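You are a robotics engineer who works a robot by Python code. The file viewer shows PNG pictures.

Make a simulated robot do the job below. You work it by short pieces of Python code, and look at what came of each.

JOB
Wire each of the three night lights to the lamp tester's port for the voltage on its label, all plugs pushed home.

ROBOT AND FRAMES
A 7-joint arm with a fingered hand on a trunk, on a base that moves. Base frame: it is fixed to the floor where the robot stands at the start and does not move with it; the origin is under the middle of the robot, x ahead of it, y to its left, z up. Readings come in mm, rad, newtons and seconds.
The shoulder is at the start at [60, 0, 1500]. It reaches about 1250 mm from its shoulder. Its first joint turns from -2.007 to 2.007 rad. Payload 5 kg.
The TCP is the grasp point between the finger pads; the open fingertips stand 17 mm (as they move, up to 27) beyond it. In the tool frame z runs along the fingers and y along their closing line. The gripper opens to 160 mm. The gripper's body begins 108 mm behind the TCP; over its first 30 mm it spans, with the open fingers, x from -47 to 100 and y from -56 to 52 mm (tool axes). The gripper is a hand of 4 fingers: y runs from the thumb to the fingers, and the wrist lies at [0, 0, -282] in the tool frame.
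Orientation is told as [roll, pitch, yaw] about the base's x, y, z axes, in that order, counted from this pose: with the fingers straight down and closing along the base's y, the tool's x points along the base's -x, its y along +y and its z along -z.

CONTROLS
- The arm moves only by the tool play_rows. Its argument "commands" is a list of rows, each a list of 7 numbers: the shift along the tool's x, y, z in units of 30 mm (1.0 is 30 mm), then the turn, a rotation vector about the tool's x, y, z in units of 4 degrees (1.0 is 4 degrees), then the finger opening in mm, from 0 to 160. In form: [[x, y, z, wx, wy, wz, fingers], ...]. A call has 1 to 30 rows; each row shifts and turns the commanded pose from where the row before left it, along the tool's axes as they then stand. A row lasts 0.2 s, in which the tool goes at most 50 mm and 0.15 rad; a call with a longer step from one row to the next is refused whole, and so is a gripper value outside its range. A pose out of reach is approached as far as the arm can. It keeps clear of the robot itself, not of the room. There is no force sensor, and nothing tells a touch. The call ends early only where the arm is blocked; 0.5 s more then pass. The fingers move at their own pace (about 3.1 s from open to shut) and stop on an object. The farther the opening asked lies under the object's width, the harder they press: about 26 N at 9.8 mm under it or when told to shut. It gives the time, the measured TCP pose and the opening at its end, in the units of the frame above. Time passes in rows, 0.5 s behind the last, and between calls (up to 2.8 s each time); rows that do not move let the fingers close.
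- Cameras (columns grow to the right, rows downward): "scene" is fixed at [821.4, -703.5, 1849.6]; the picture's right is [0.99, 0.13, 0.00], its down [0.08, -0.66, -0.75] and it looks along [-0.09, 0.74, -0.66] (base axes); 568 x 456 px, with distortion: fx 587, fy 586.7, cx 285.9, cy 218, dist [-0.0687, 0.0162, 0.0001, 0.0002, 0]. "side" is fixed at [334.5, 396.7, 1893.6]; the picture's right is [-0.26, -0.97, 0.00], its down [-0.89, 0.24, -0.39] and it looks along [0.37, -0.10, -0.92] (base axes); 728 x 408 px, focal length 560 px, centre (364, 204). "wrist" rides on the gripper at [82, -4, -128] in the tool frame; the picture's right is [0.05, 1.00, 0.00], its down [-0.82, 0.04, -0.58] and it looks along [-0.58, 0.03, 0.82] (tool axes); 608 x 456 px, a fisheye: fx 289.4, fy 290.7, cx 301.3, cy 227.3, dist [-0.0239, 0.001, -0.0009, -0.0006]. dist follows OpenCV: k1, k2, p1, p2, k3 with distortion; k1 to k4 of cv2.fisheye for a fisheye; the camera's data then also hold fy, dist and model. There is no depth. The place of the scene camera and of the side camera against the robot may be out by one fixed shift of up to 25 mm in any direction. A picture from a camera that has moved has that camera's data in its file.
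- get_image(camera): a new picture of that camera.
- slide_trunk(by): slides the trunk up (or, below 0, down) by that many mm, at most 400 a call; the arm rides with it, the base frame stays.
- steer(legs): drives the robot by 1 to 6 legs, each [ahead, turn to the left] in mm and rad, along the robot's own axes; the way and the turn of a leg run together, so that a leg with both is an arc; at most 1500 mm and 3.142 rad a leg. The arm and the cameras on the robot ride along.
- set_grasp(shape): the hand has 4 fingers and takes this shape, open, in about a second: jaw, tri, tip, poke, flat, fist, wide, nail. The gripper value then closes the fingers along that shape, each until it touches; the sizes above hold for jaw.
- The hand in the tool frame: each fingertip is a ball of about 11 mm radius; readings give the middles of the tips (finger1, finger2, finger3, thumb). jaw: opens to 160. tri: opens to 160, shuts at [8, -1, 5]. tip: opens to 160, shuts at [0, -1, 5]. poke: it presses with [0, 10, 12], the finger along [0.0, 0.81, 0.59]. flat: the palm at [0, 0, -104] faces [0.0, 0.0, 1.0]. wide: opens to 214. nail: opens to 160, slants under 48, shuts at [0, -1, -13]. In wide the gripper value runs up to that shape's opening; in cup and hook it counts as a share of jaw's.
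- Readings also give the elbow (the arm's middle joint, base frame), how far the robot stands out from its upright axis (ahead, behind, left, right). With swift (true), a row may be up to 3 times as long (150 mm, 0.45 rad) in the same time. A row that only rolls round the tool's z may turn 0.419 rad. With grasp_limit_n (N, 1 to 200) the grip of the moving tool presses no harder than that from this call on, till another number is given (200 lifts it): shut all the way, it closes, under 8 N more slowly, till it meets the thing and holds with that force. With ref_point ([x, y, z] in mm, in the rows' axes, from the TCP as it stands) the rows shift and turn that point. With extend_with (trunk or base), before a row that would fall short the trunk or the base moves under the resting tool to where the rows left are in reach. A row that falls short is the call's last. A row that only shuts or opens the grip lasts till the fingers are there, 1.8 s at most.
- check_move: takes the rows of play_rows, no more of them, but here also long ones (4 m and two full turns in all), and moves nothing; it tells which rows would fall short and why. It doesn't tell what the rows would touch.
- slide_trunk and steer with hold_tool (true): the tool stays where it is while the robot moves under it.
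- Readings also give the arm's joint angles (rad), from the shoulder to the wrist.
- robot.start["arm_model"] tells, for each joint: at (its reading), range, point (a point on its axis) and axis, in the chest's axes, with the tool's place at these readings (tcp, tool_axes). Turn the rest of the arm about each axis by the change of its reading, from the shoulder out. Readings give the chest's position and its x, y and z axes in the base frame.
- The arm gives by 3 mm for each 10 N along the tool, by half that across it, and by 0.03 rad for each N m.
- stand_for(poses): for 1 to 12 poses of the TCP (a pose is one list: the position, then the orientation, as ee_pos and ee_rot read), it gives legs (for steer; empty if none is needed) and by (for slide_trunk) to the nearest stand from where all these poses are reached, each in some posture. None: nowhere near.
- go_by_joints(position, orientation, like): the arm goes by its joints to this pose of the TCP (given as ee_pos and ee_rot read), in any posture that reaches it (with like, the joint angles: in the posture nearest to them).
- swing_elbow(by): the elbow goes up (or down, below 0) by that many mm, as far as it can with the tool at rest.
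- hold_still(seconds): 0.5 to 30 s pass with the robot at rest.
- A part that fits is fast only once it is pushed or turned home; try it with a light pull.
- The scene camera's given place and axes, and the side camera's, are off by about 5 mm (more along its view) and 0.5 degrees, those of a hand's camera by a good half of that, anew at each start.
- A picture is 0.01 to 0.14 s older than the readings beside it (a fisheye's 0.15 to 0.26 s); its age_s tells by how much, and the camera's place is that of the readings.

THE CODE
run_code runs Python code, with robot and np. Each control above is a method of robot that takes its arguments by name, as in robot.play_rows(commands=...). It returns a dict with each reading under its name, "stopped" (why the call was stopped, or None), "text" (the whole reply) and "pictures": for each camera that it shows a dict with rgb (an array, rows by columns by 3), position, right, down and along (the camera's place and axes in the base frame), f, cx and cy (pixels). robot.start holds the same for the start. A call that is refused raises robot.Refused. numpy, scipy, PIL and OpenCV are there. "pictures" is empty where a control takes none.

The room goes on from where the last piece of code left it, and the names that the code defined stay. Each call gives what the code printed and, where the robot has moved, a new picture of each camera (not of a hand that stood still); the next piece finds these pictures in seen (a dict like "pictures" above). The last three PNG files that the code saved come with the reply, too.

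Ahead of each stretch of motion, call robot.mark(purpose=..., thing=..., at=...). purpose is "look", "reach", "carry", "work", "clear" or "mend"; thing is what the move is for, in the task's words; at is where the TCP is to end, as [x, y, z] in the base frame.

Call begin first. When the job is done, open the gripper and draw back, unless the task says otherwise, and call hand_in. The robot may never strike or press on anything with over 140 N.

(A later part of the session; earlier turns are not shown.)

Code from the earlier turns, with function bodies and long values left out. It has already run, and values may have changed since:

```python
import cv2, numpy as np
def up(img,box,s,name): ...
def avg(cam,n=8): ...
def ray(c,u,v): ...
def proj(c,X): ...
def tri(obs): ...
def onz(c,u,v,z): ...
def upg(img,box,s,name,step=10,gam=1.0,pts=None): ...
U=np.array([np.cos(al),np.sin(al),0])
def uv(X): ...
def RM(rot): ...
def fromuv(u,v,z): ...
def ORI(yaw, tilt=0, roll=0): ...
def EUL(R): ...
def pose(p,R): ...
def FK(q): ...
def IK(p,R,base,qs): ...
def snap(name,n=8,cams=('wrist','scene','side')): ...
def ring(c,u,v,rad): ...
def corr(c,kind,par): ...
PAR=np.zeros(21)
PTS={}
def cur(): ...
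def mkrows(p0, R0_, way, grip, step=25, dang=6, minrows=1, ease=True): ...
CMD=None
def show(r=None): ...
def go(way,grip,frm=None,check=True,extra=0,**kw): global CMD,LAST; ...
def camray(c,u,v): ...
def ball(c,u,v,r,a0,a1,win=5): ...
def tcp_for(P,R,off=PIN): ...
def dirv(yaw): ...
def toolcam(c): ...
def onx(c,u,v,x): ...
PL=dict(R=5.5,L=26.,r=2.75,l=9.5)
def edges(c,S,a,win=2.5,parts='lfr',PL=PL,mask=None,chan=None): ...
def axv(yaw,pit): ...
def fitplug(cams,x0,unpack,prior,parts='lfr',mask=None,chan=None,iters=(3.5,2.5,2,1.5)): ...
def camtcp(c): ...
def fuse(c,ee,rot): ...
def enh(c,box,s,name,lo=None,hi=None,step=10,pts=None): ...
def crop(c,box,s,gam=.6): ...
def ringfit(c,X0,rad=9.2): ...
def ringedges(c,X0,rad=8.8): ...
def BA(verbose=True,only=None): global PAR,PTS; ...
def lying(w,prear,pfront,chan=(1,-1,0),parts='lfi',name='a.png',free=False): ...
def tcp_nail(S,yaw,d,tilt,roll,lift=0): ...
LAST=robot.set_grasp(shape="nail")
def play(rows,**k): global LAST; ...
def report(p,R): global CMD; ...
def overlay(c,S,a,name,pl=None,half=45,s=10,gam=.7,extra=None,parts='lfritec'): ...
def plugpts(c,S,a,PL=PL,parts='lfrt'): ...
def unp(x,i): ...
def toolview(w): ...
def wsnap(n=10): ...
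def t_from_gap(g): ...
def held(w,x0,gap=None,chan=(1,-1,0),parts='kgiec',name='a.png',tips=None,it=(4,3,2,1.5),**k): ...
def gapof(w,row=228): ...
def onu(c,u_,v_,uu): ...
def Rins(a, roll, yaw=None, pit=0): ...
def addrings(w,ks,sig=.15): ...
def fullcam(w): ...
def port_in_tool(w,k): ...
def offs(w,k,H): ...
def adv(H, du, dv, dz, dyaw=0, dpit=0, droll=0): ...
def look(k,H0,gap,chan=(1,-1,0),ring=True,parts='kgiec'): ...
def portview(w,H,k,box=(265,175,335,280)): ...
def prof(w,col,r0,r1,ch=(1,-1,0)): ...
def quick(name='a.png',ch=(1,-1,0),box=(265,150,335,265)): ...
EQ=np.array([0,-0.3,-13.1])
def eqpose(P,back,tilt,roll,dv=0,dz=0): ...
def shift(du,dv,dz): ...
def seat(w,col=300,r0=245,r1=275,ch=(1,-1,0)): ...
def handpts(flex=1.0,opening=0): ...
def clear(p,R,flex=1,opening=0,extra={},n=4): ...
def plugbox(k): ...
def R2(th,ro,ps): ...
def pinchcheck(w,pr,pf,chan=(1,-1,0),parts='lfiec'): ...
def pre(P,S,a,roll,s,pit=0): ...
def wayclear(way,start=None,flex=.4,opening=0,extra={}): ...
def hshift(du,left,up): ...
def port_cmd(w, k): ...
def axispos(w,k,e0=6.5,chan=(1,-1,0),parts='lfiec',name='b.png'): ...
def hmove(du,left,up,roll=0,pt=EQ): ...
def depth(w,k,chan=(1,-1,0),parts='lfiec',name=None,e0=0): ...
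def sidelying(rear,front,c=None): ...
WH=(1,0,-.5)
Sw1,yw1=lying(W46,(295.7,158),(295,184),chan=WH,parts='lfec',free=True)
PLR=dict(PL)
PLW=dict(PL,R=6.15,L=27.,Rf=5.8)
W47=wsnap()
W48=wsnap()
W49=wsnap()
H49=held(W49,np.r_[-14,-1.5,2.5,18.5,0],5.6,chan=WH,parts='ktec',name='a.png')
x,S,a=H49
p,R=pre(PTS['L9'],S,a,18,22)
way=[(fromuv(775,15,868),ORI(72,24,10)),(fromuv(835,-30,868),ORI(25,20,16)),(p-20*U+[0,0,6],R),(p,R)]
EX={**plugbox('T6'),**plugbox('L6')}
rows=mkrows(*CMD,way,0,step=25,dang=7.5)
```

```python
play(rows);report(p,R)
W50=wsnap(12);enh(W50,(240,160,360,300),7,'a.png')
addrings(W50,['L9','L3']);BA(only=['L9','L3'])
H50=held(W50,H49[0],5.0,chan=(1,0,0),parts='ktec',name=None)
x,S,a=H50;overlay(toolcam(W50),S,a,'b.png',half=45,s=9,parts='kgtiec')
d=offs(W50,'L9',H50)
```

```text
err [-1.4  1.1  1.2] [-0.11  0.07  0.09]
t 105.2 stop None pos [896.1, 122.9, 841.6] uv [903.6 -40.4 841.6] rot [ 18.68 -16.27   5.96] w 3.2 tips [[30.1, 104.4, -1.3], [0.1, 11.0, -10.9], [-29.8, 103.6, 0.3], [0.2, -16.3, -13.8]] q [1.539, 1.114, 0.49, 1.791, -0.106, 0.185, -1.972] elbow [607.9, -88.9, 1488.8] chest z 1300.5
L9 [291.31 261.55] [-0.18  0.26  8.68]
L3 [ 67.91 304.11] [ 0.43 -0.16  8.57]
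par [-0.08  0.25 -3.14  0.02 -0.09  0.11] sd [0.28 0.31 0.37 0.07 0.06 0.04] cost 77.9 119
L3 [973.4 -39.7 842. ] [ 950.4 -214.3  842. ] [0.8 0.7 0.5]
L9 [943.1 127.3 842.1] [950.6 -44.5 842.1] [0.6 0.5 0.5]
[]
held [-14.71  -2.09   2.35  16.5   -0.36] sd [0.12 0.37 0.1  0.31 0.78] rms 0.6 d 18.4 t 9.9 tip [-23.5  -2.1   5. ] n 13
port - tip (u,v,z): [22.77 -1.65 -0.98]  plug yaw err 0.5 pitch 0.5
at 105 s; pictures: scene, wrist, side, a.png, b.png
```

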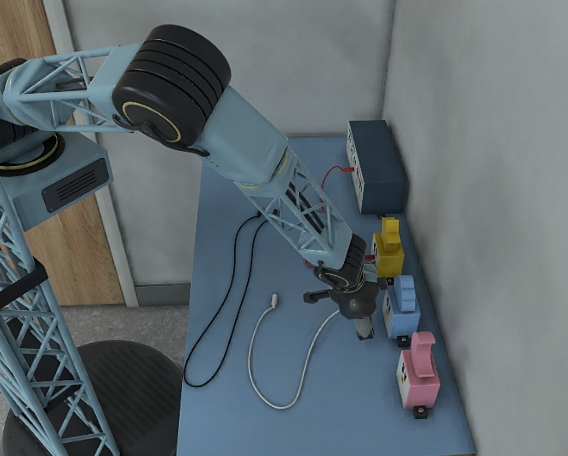

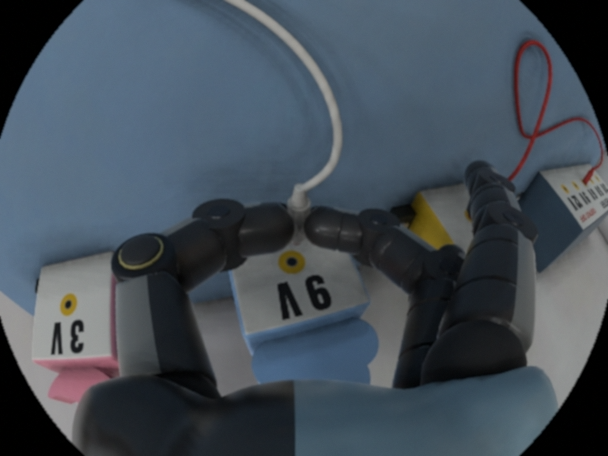

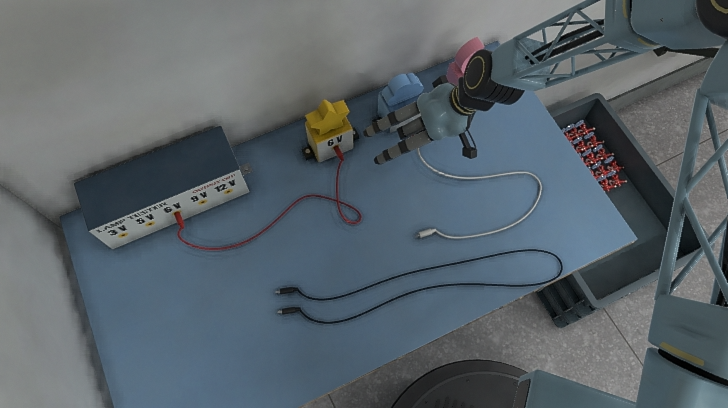

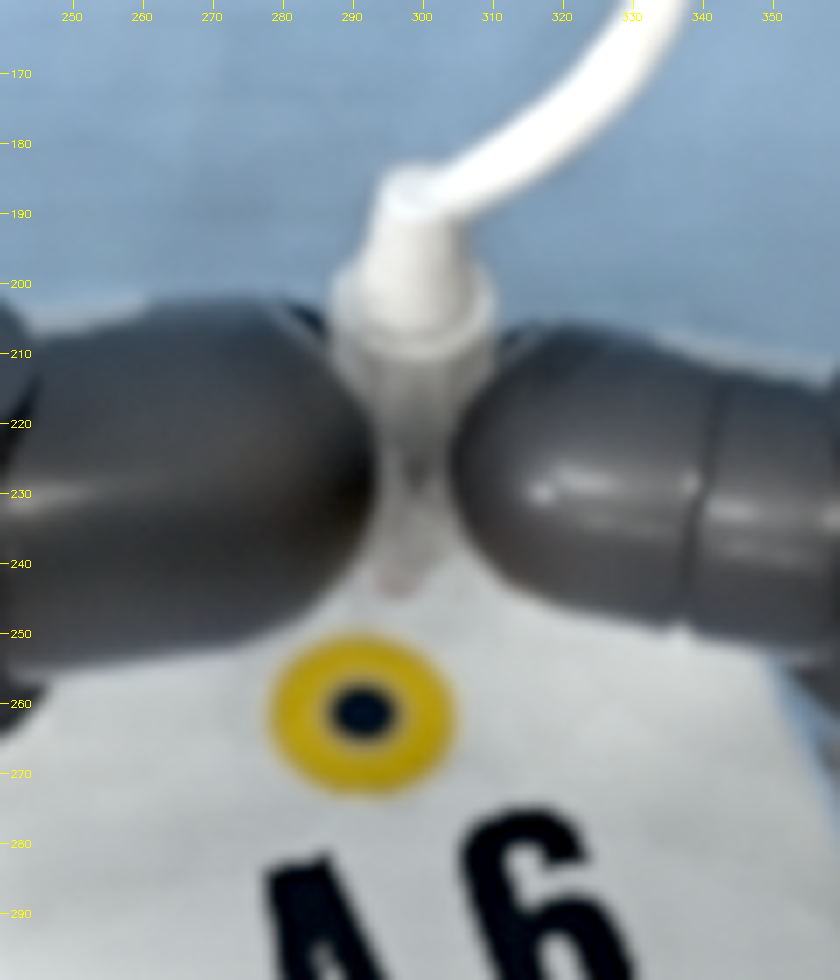

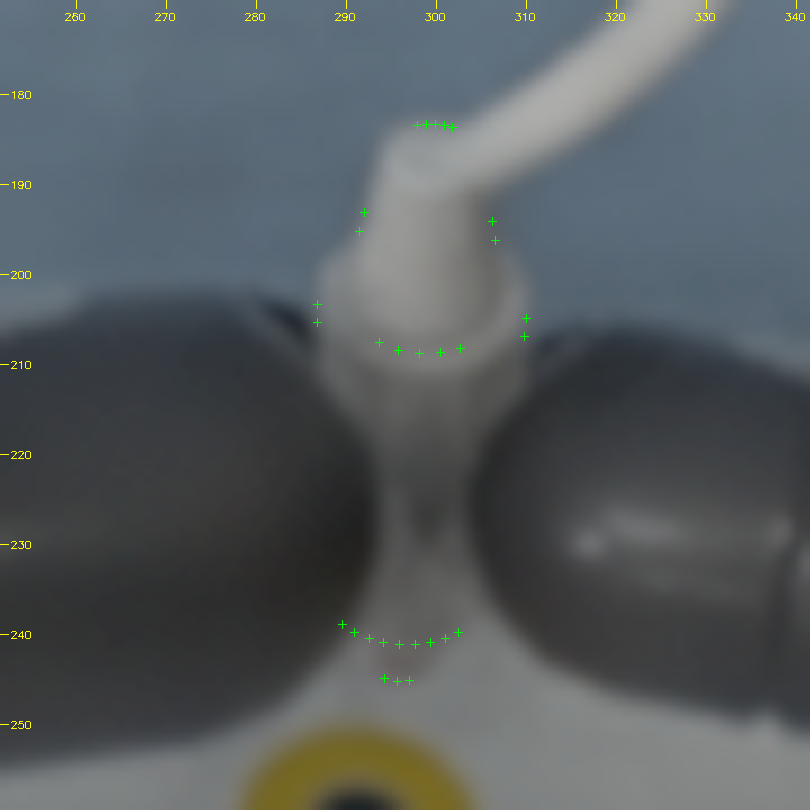

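```python
robot.mark(purpose="work",thing="plug of the white cable into the 9 V night light",at=[929,127,838])
go([adv(H50,18.7,-1.9,-0.9)],0,step=6,check=False,extra=1,grasp_limit_n=15)
W51=wsnap(14)
addrings(W51,['L3']);p_,x_=ringedges(corr(W51,'wrist',PAR),PTS['L9']);print(p_,x_)
enh(W51,(265,160,335,270),8,'a.png');enh(W51,(275,222,320,267),18,'b.png')
sc=avg('scene',4);upg(sc['rgb'],(350,280,410,345),12,'c.png',gam=.6)
```

```text
5 rows; err [-0.9  2.3  1.3] [-0.11  0.07  0.15]
t 106.7 stop None pos [915.4, 125.6, 840.8] uv [923.1 -41.3 840.8] rot [ 18.68 -16.27   6.02] w 2.7 tips [[29.8, 95.5, 4.2], [0.1, 11.0, -10.9], [-30.3, 95.0, 4.7], [0.2, -16.3, -13.8]] q [1.513, 1.126, 0.476, 1.737, -0.054, 0.216, -2.011] elbow [615.2, -78.0, 1481.4] chest z 1299.8
L3 [ 55.24 293.98] [1.09 0.48 8.6 ]
[297.52277957 246.81502876] [1.52946454 0.43657798 8.64832332]
at 107 s; pictures: scene, wrist, side, a.png, b.png, c.png
```

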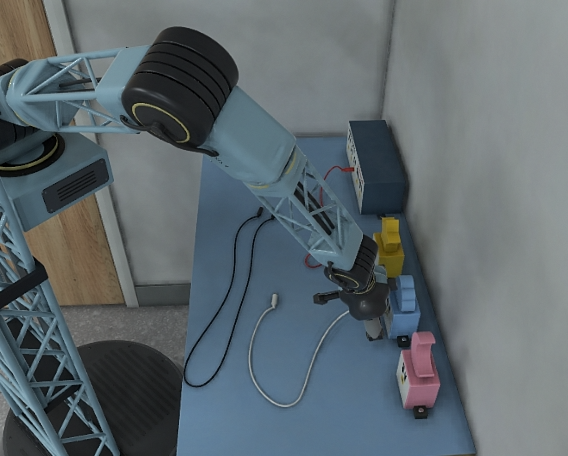

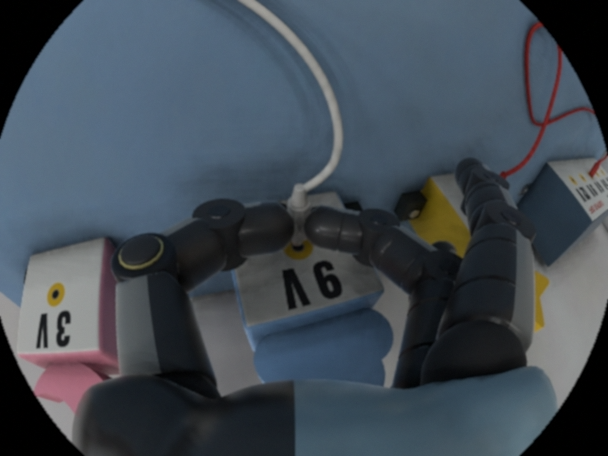

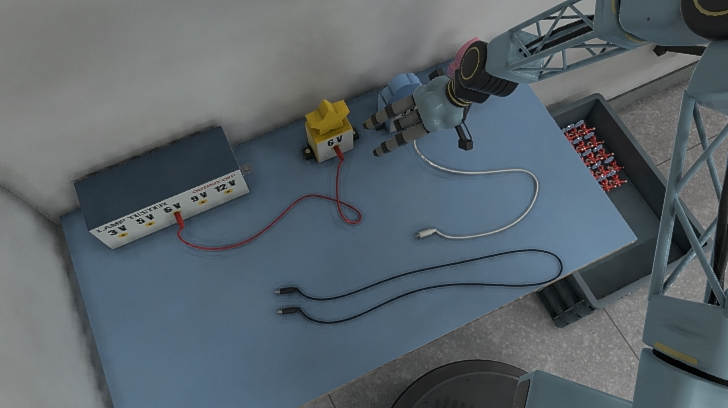

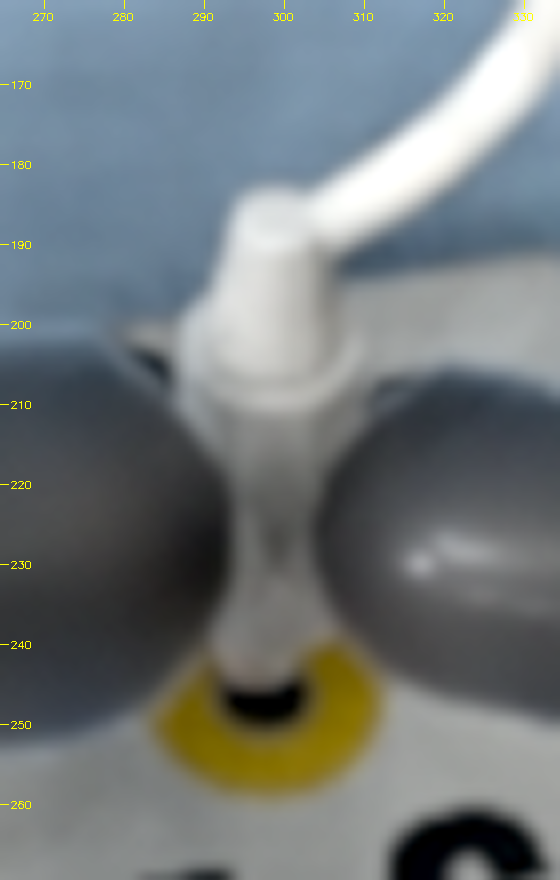

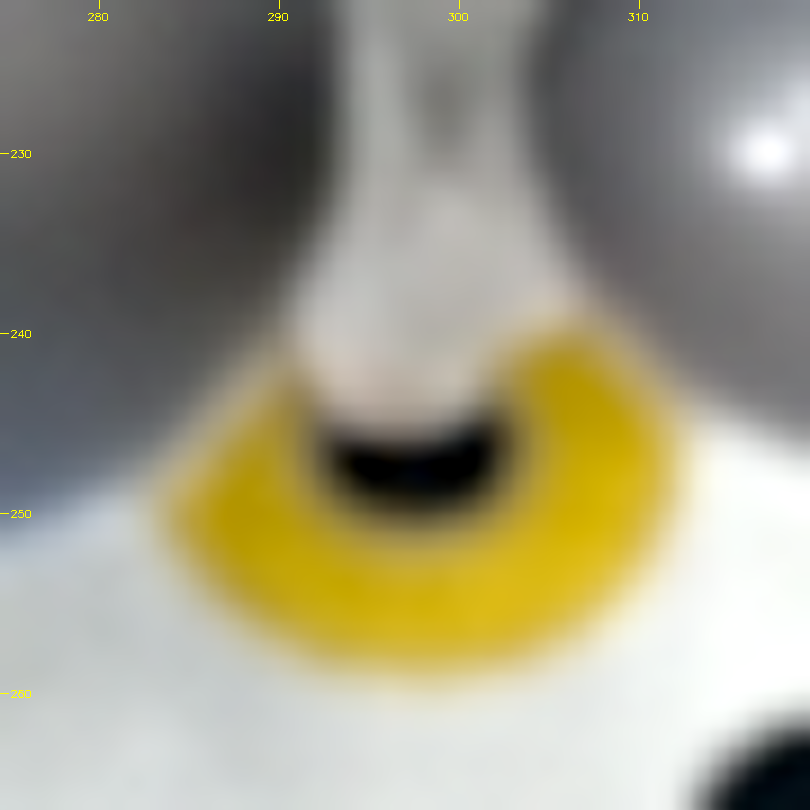

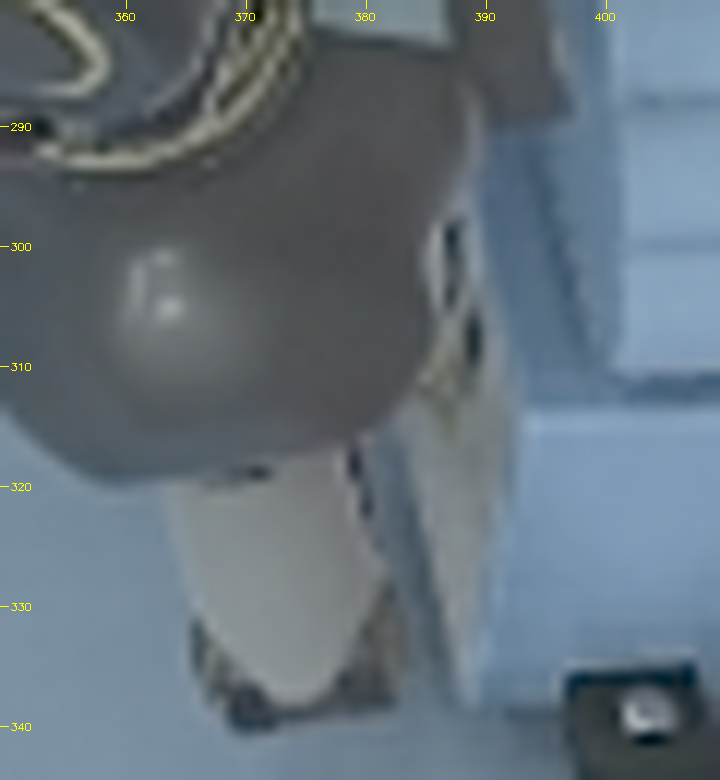

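```python
go([hshift(2.5,0.6,0.9),hshift(10.0,0.6,0.9)],0,step=1.6,check=False,ease=False)
W52=wsnap(14);enh(W52,(265,155,335,265),8,'a.png');print(prof(W52,300,160,195,(1,0,0)),prof(W52,297,243,262,(.5,.5,-1)),clear(W52['tcp'],W52['R'],1))
```

```text
7 rows; err [-1.8  0.6  0.5] [-0.11  0.07  0.15]
t 108.5 stop None pos [924.2, 126.0, 841.0] uv [931.8 -42.4 841. ] rot [ 18.68 -16.27   6.02] w 1.5 tips [[29.9, 94.8, 5.1], [0.1, 11.0, -10.9], [-30.3, 95.0, 4.7], [0.2, -16.3, -13.8]] q [1.503, 1.131, 0.475, 1.714, -0.054, 0.232, -2.004] elbow [618.2, -78.2, 1478.1] chest z 1299.8
177.23 251.54 [(9.1, 'f3', 'L9top'), (9.7, 'th', 'L9'), (11.4, 'f2', 'L9'), (12.7, 'palm', 'L9top')]
at 109 s; pictures: scene, wrist, side, a.png
```

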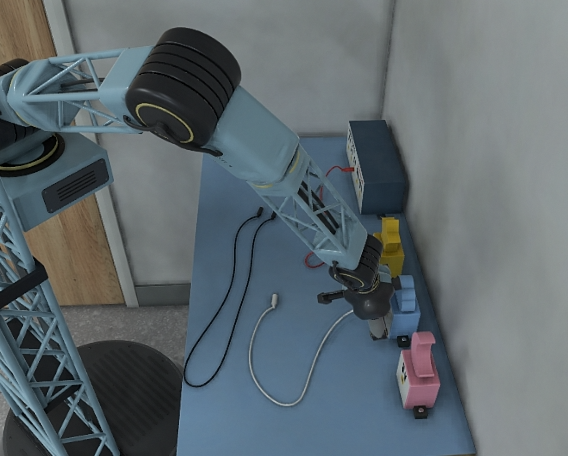

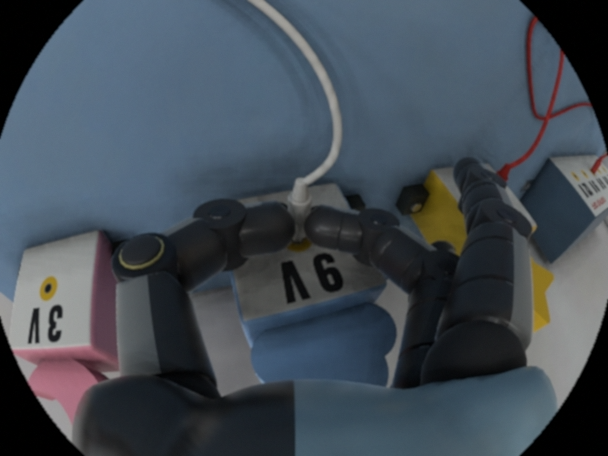

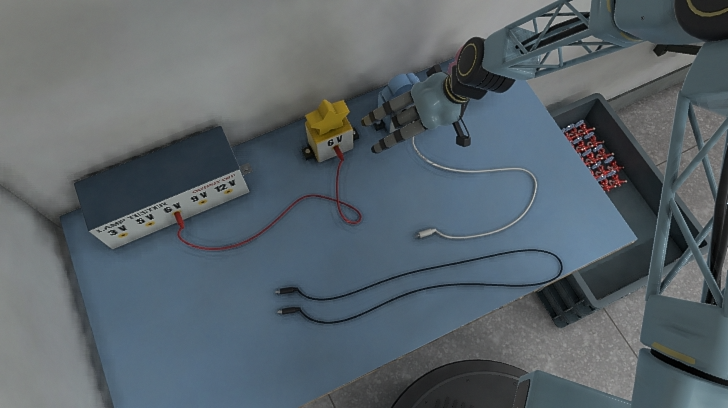

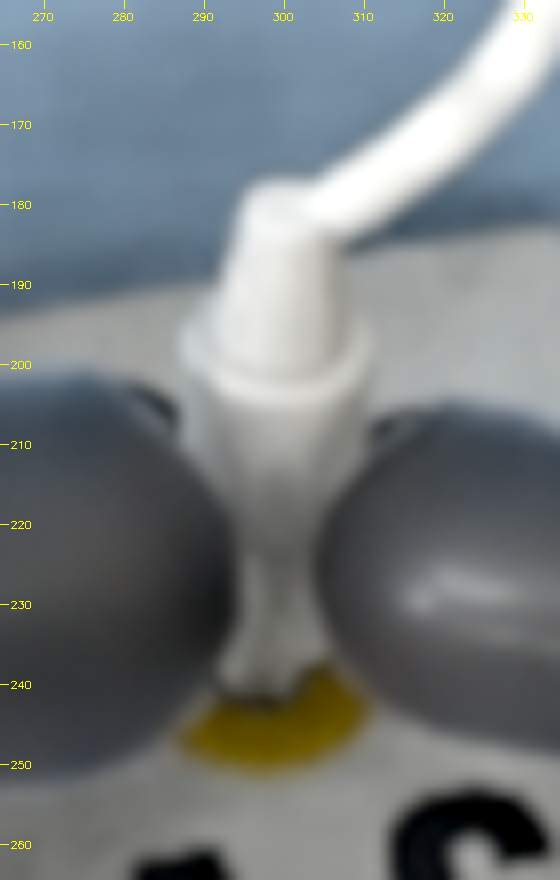

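```python
import inspect
w=wsnap(12);enh(w,(255,150,345,285),7,'a.png')
print(PL,PLW,EQ)
print(LAST['ee_pos'],LAST['ee_rot'],LAST['fingertips'],LAST.keys())
from PIL import Image
Image.fromarray(np.clip(w['flt'],0,255).astype(np.uint8)).resize((1216,912),Image.LANCZOS).save('b.png')
s=avg('side',4);Image.fromarray(np.clip(s['flt'],0,255).astype(np.uint8)).resize((1456,816),Image.LANCZOS).save('c.png')
```

```text
{'R': 5.9, 'L': np.float64(25.661271567260467), 'r': 2.75, 'l': 9.2, 'Lr': np.float64(10.45374734430911), 'r1': np.float64(4.532687675188315), 'r2': np.float64(2.7400104522472595), 'Rf': np.float64(5.595145050941523), 'Ri': np.float64(4.421995200214647), 'rt': 2.0} {'R': 6.15, 'L': 27.0, 'r': 2.75, 'l': 9.2, 'Lr': np.float64(10.45374734430911), 'r1': np.float64(4.532687675188315), 'r2': np.float64(2.7400104522472595), 'Rf': 5.8, 'Ri': np.float64(4.421995200214647), 'rt': 2.5} [  0.   -0.3 -13.1]
[924.2, 126.0, 841.0] [0.326, -0.284, 0.105] [[29.9, 94.8, 5.1], [0.1, 11.0, -10.9], [-30.3, 95.0, 4.7], [0.2, -16.3, -13.8]] dict_keys(['stopped', 'text', 'time_s', 'ee_pos', 'ee_rot', 'gripper_width', 'shape', 'fingertips', 'joint angles', 'elbow', "joints allow a turn about the tool's z of", 'trunk travel left (down, up)', 'robot x, y, heading', 'stands out', 'chest position', 'chest axes', 'pictures'])
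at 109 s; pictures: a.png, b.png, c.png
```

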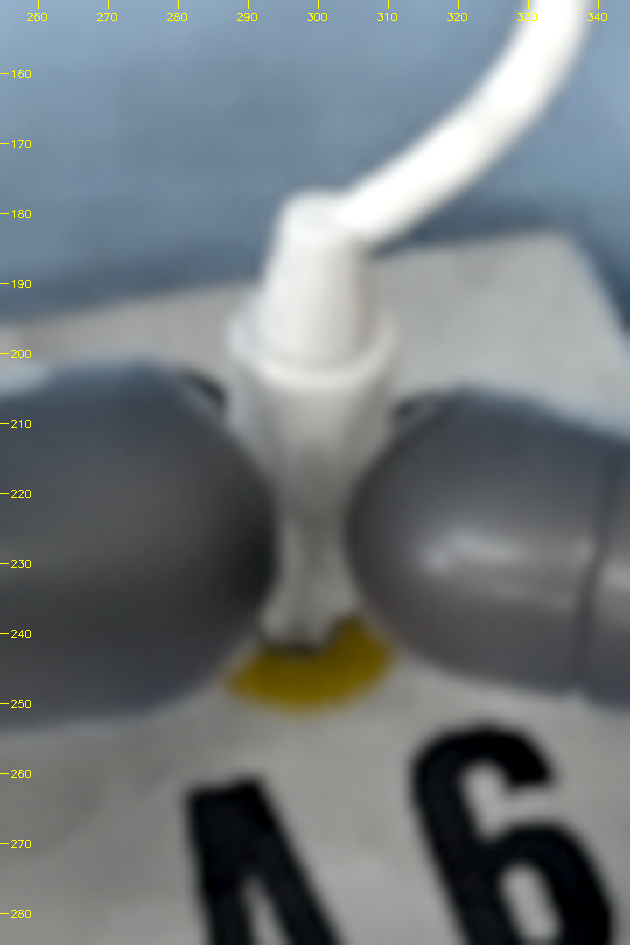

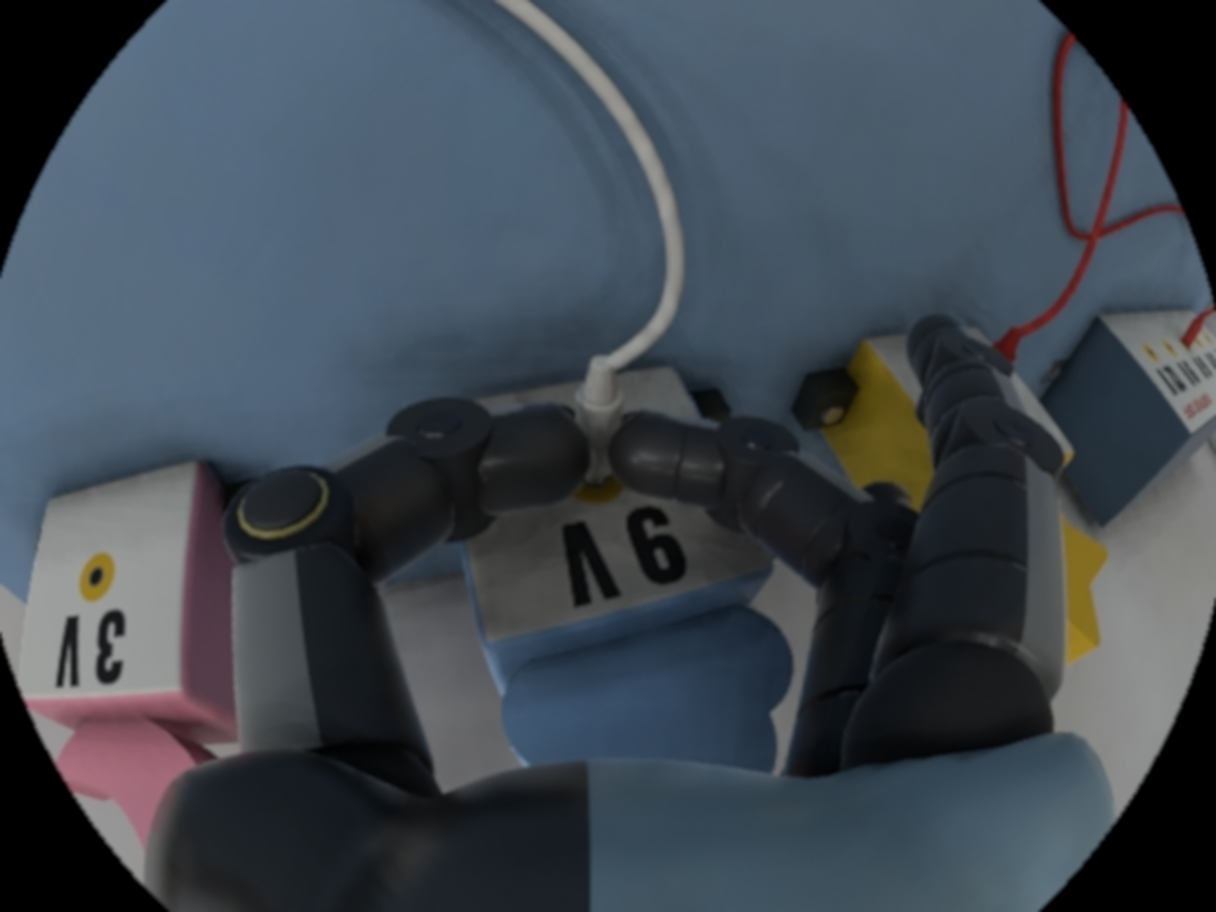

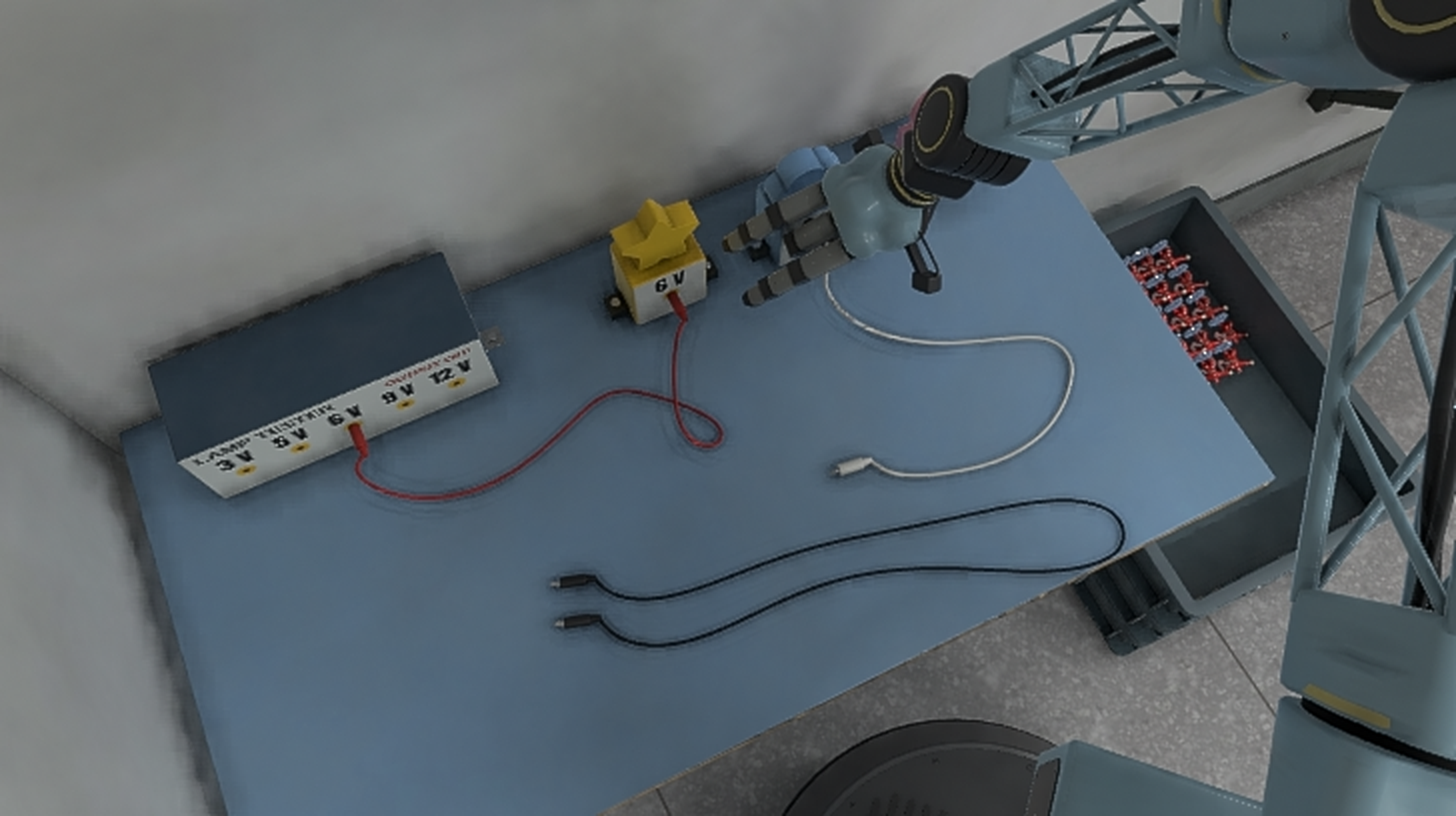

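```python
robot.mark(purpose='work',thing="white cable's plug into the 9 V night light",at=[round(float(x),1) for x in hshift(2.2,0,0)[0]])
go([hshift(2.2,0,0)],0,step=1.2,ease=False,check=False,grasp_limit_n=15)
w=wsnap(12);enh(w,(265,150,335,265),8,'a.png')
print('rear',prof(w,300,165,190,(1,0,0)),'ring far',prof(w,298,246,258,(1,0,-1)))
print(LAST['fingertips'])
```

```text
2 rows; err [-3.2  0.5  0.5] [-0.11  0.07  0.15]
t 109.5 stop None pos [925.0, 126.3, 841.0] uv [932.6 -42.3 841. ] rot [ 18.68 -16.27   6.02] w 1.4 tips [[29.9, 94.8, 5.1], [0.1, 11.0, -10.9], [-30.3, 95.0, 4.7], [0.2, -16.3, -13.8]] q [1.501, 1.131, 0.475, 1.709, -0.056, 0.237, -2.004] elbow [620.1, -77.0, 1478.1] chest z 1299.8
rear 175.2 ring far 248.01
[[29.9, 94.8, 5.1], [0.1, 11.0, -10.9], [-30.3, 95.0, 4.7], [0.2, -16.3, -13.8]]
at 110 s; pictures: scene, wrist, side, a.png
```

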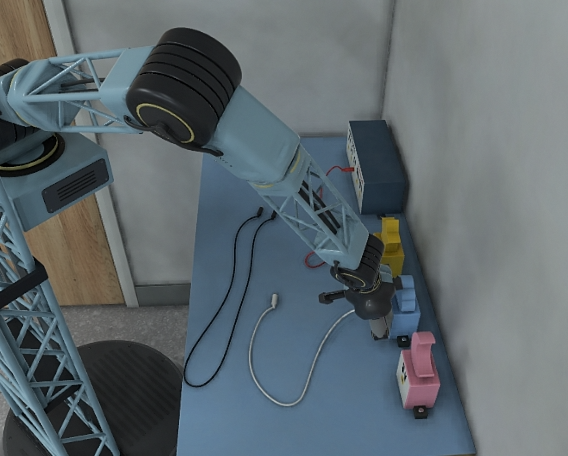

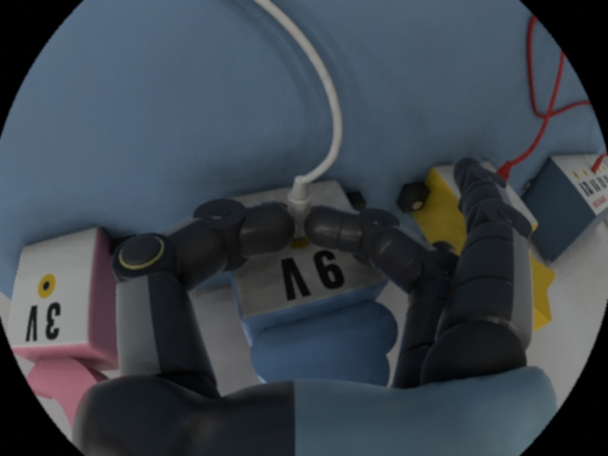

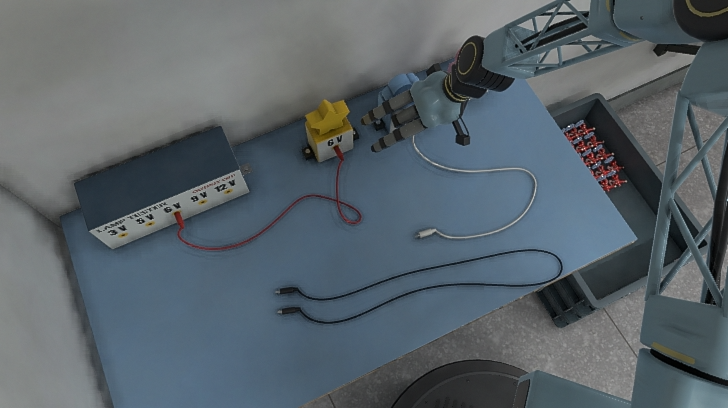

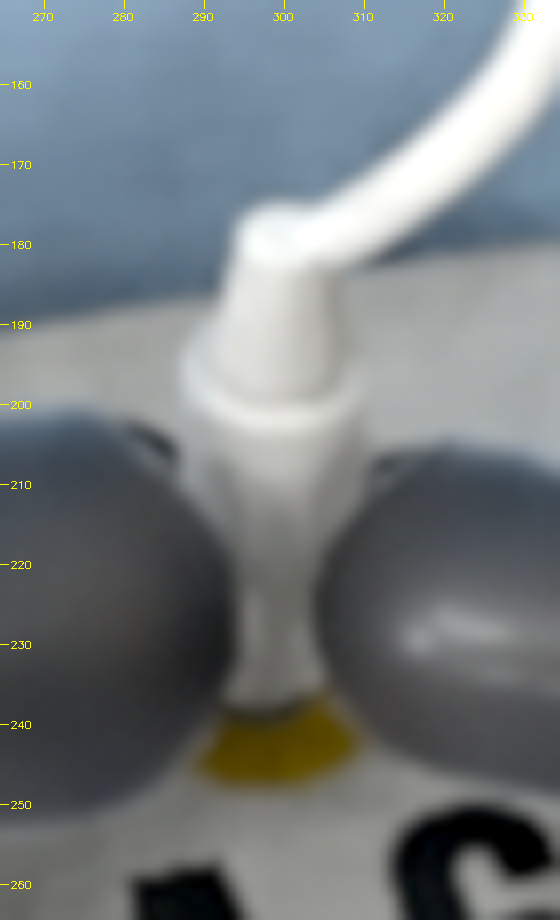

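```python
robot.mark(purpose='work',thing="white cable's plug at the 9 V night light: shift the grip back",at=[round(float(x),1) for x in hshift(-9.5,0,0)[0]])
go([hshift(-3.3,0,0),hshift(-9.5,0,0)],0,step=3,ease=False,check=False,grasp_limit_n=2.5)
w=wsnap(12);enh(w,(265,150,335,275),8,'a.png')
print('rear',prof(w,300,165,200,(1,0,0)),'ring far',prof(w,298,250,270,(1,0,-1)))
```

```text
4 rows; err [-0.4  0.7 -0.1] [-0.06  0.14  0.16]
t 110.9 stop None pos [918.5, 124.7, 840.4] uv [925.9 -42.7 840.4] rot [ 18.74 -16.21   6.02] w 2.6 tips [[30.4, 109.5, -2.5], [0.1, 11.0, -10.9], [-29.8, 108.6, -3.5], [0.2, -16.3, -13.8]] q [1.511, 1.126, 0.478, 1.73, -0.059, 0.222, -2.005] elbow [620.4, -80.2, 1480.4] chest z 1299.8
rear 176.32 ring far 255.85
at 111 s; pictures: scene, wrist, side, a.png
```

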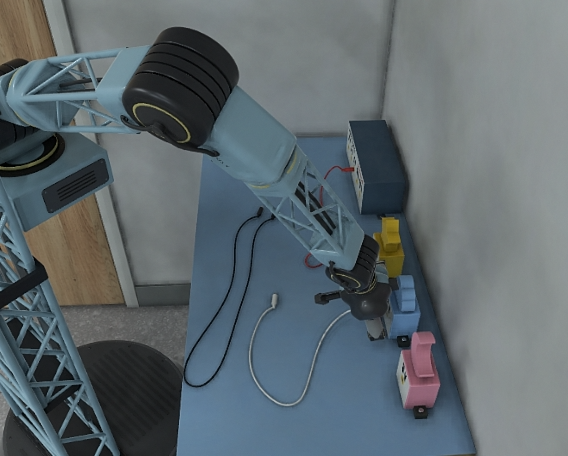

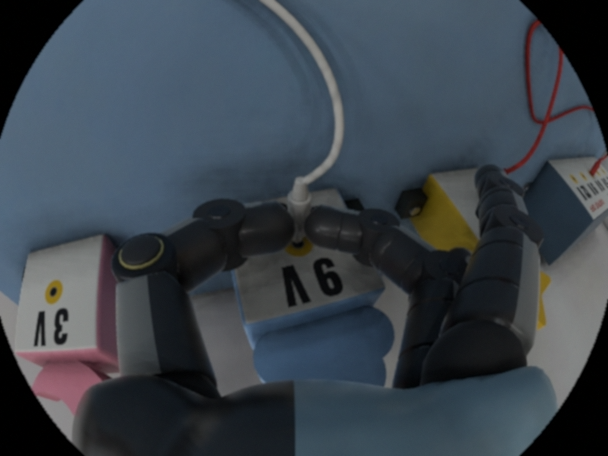

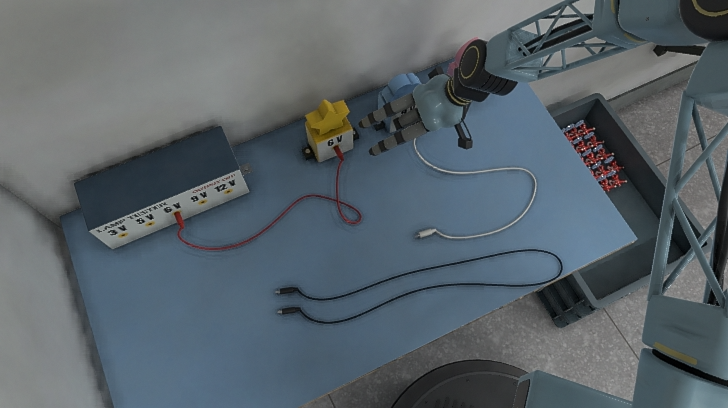

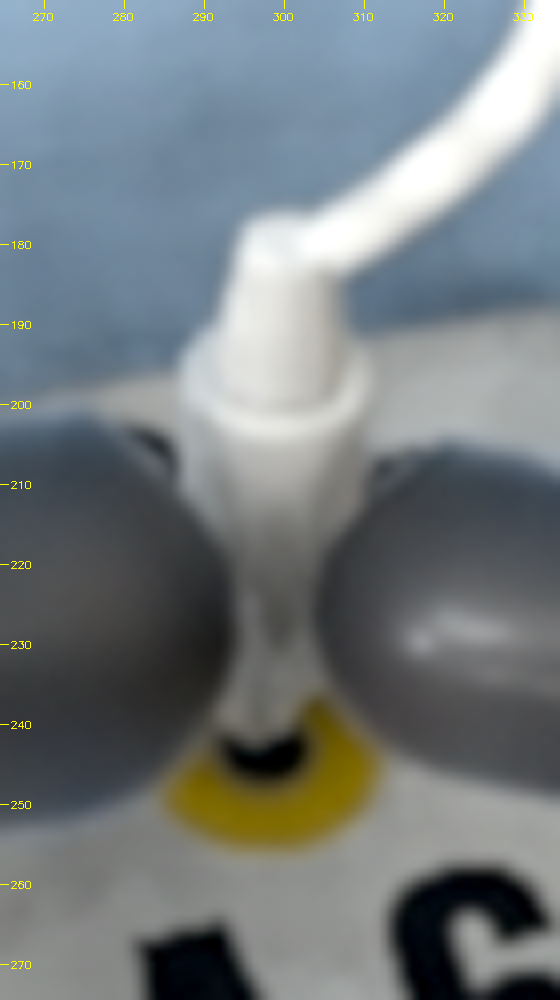

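```python
W54=w
print(H50[0])
x0=H50[0].copy();x0[0]+=4
H54=held(W54,x0,5,(1,0,0),'ktec',name='a.png')
offs(W54,'L9',H54)
from PIL import Image
def strip(ws,name,box=(278,215,322,265),s=9,lo=0,hi=None):
    ims=[]
    for w_ in ws:
        f=w_['flt'][box[1]:box[3],box[0]:box[2]];h=hi or np.percentile(f,99)
        g=(np.clip((f-lo)/(h-lo),0,1)**.7*255).astype(np.uint8)
        im=np.array(Image.fromarray(g).resize((g.shape[1]*s,g.shape[0]*s),Image.BICUBIC))
        for r in range(box[1],box[3]):
            if r%5==0: im[int((r-box[1]+.5)*s),:12]=(255,0,0)
        ims.append(im)
    Image.fromarray(np.hstack(ims)).save(name)
strip([W51,W52,W54],'b.png')
```

```text
[-14.71310609  -2.08869038   2.35139813  16.49630448  -0.36093274]
held [-11.09  -1.85   0.71  14.3   -0.2 ] sd [0.11 0.31 0.09 0.31 0.62] rms 1.28 d 14.1 t 9.9 tip [-20.   -1.9   3. ] n 15
port - tip (u,v,z): [ 4.46  1.27 -0.87]  plug yaw err -0.0 pitch 2.6
at 111 s; pictures: a.png, b.png
```

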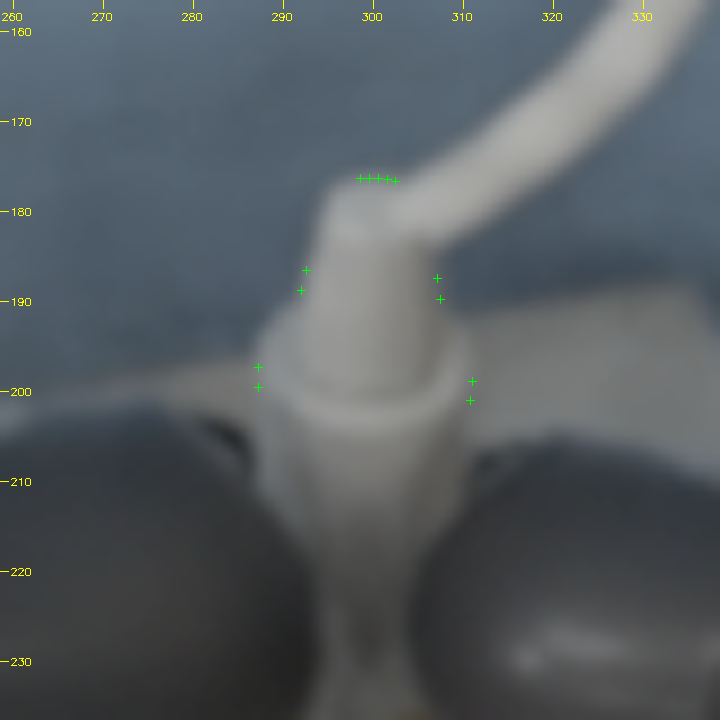

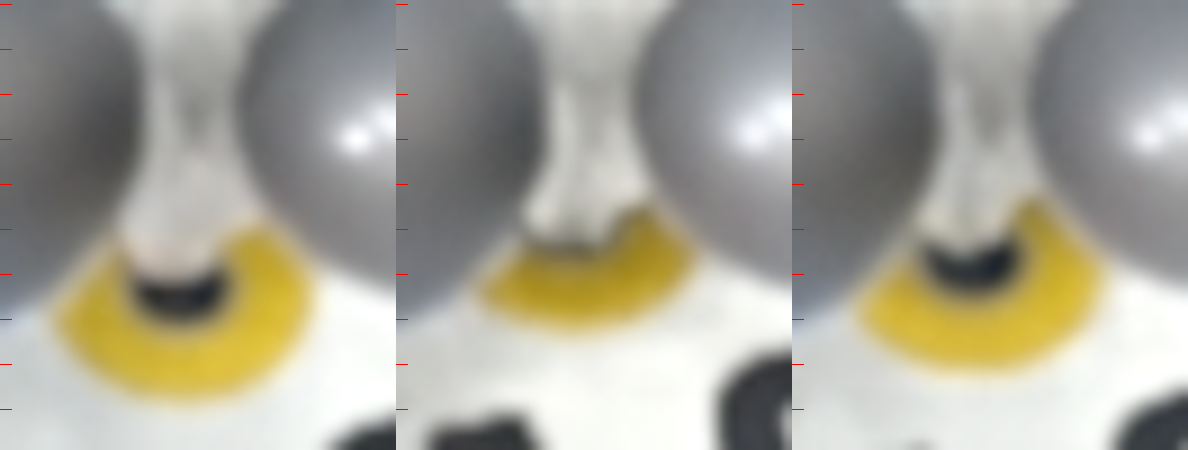

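```python
robot.mark(purpose='mend',thing="white cable's plug into the 9 V night light",at=[round(float(x),1) for x in hshift(13,0.3,0.6)[0]])
go([hshift(1.5,0.3,0.6)],0,step=1.0,ease=False,check=False,grasp_limit_n=200,extra=1)
W55=w=wsnap(12);enh(w,(265,150,335,275),8,'a.png')
print('rear',prof(w,300,165,200,(1,0,0)),'ring far',prof(w,298,250,270,(1,0,-1)))
strip([W51,W54,W55],'b.png')
```

```text
3 rows; err [-2.   0.1  0.1] [-0.12  0.13  0.32]
t 112.1 stop None pos [918.3, 124.5, 841.3] uv [925.7 -42.9 841.3] rot [ 18.68 -16.21   6.19] w 1.8 tips [[30.6, 94.8, 3.8], [0.1, 11.0, -10.9], [-29.5, 96.8, 3.9], [-0.5, -16.4, -13.3]] q [1.51, 1.126, 0.476, 1.726, -0.058, 0.225, -2.005] elbow [620.4, -80.2, 1480.4] chest z 1299.8
rear 176.08 ring far 254.04
at 112 s; pictures: scene, wrist, side, a.png, b.png
```

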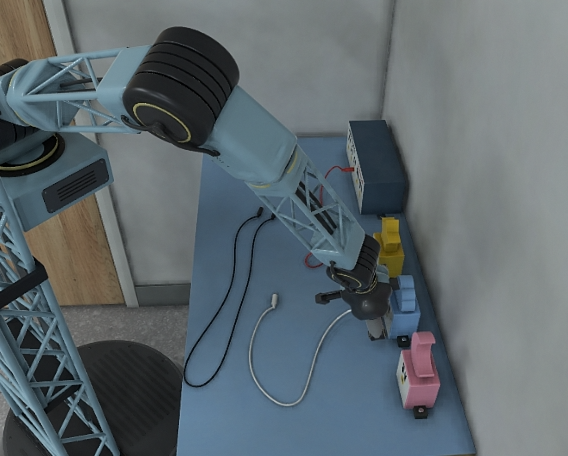

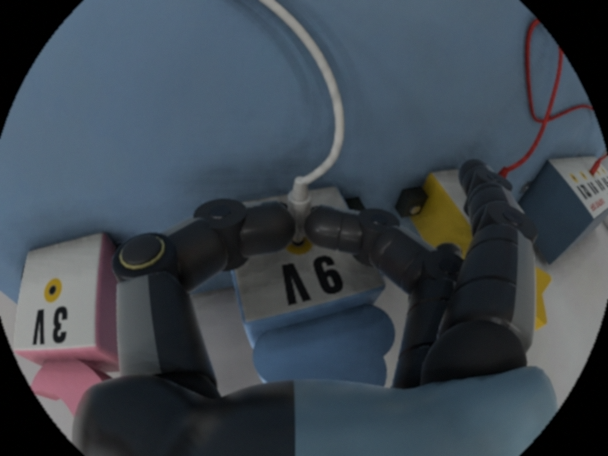

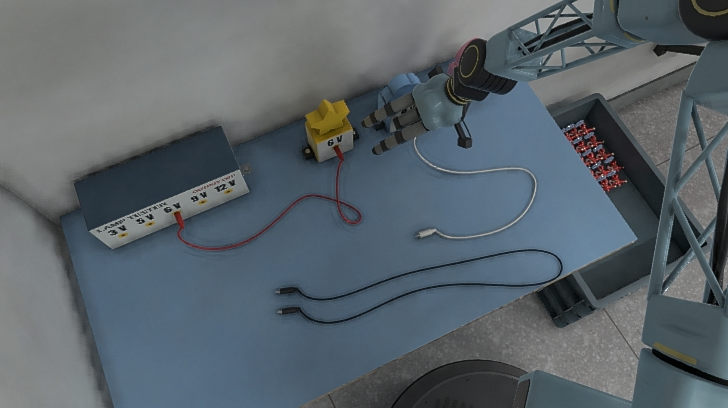

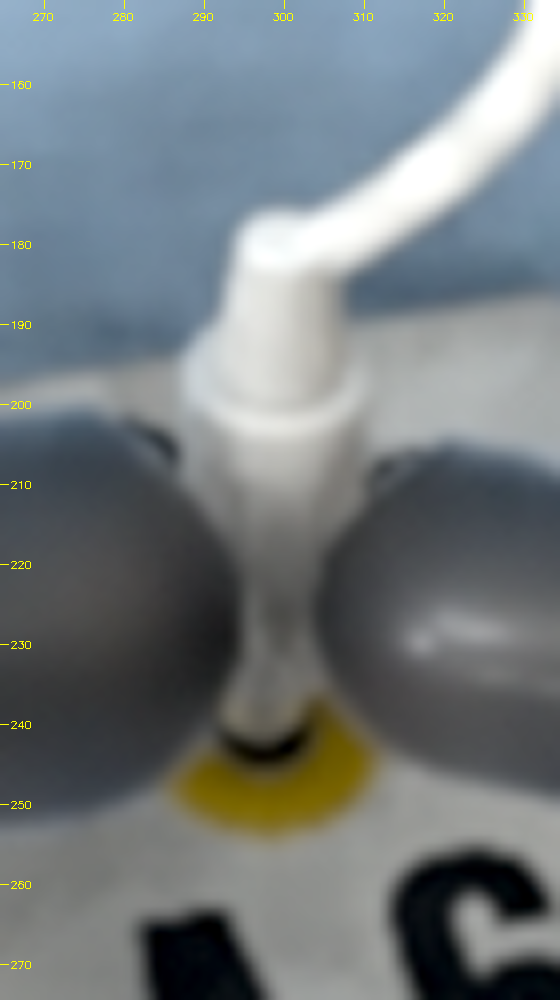

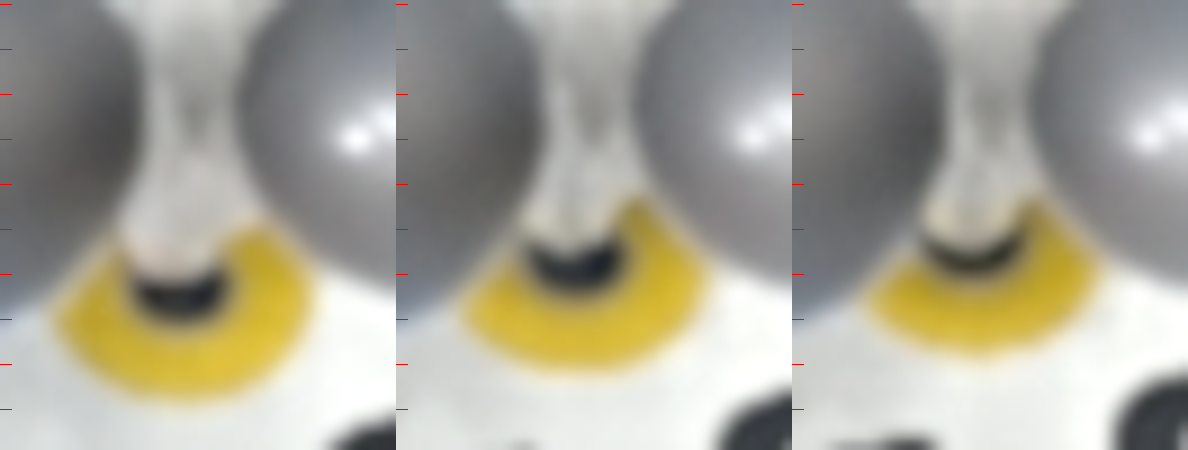

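```python
robot.mark(purpose='work',thing="white cable's plug into the 9 V night light",at=[round(float(x),1) for x in hshift(11,0,0)[0]])
go([hshift(11,0,0)],0,step=1.6,ease=False,check=False)
W56=w=wsnap(12);enh(w,(265,150,335,275),8,'a.png')
print('rear',prof(w,300,160,200,(1,0,0)),'ring far',prof(w,298,236,256,(1,0,-1)))
strip([W52,W55,W56],'b.png')
```

```text
7 rows; err [-0.   1.6  0.4] [-0.16  0.07  0.13]
t 114.0 stop None pos [931.1, 128.0, 841.6] uv [938.9 -41.7 841.6] rot [ 18.62 -16.27   6.02] w 0.1 tips [[30.3, 95.4, 4.7], [0.2, 4.2, -13.8], [-30.0, 95.2, 3.6], [0.9, -11.0, -16.2]] q [1.496, 1.131, 0.475, 1.696, -0.058, 0.243, -1.997] elbow [620.7, -73.6, 1478.5] chest z 1299.8
rear 169.23 ring far 245.07
at 114 s; pictures: scene, wrist, side, a.png, b.png
```

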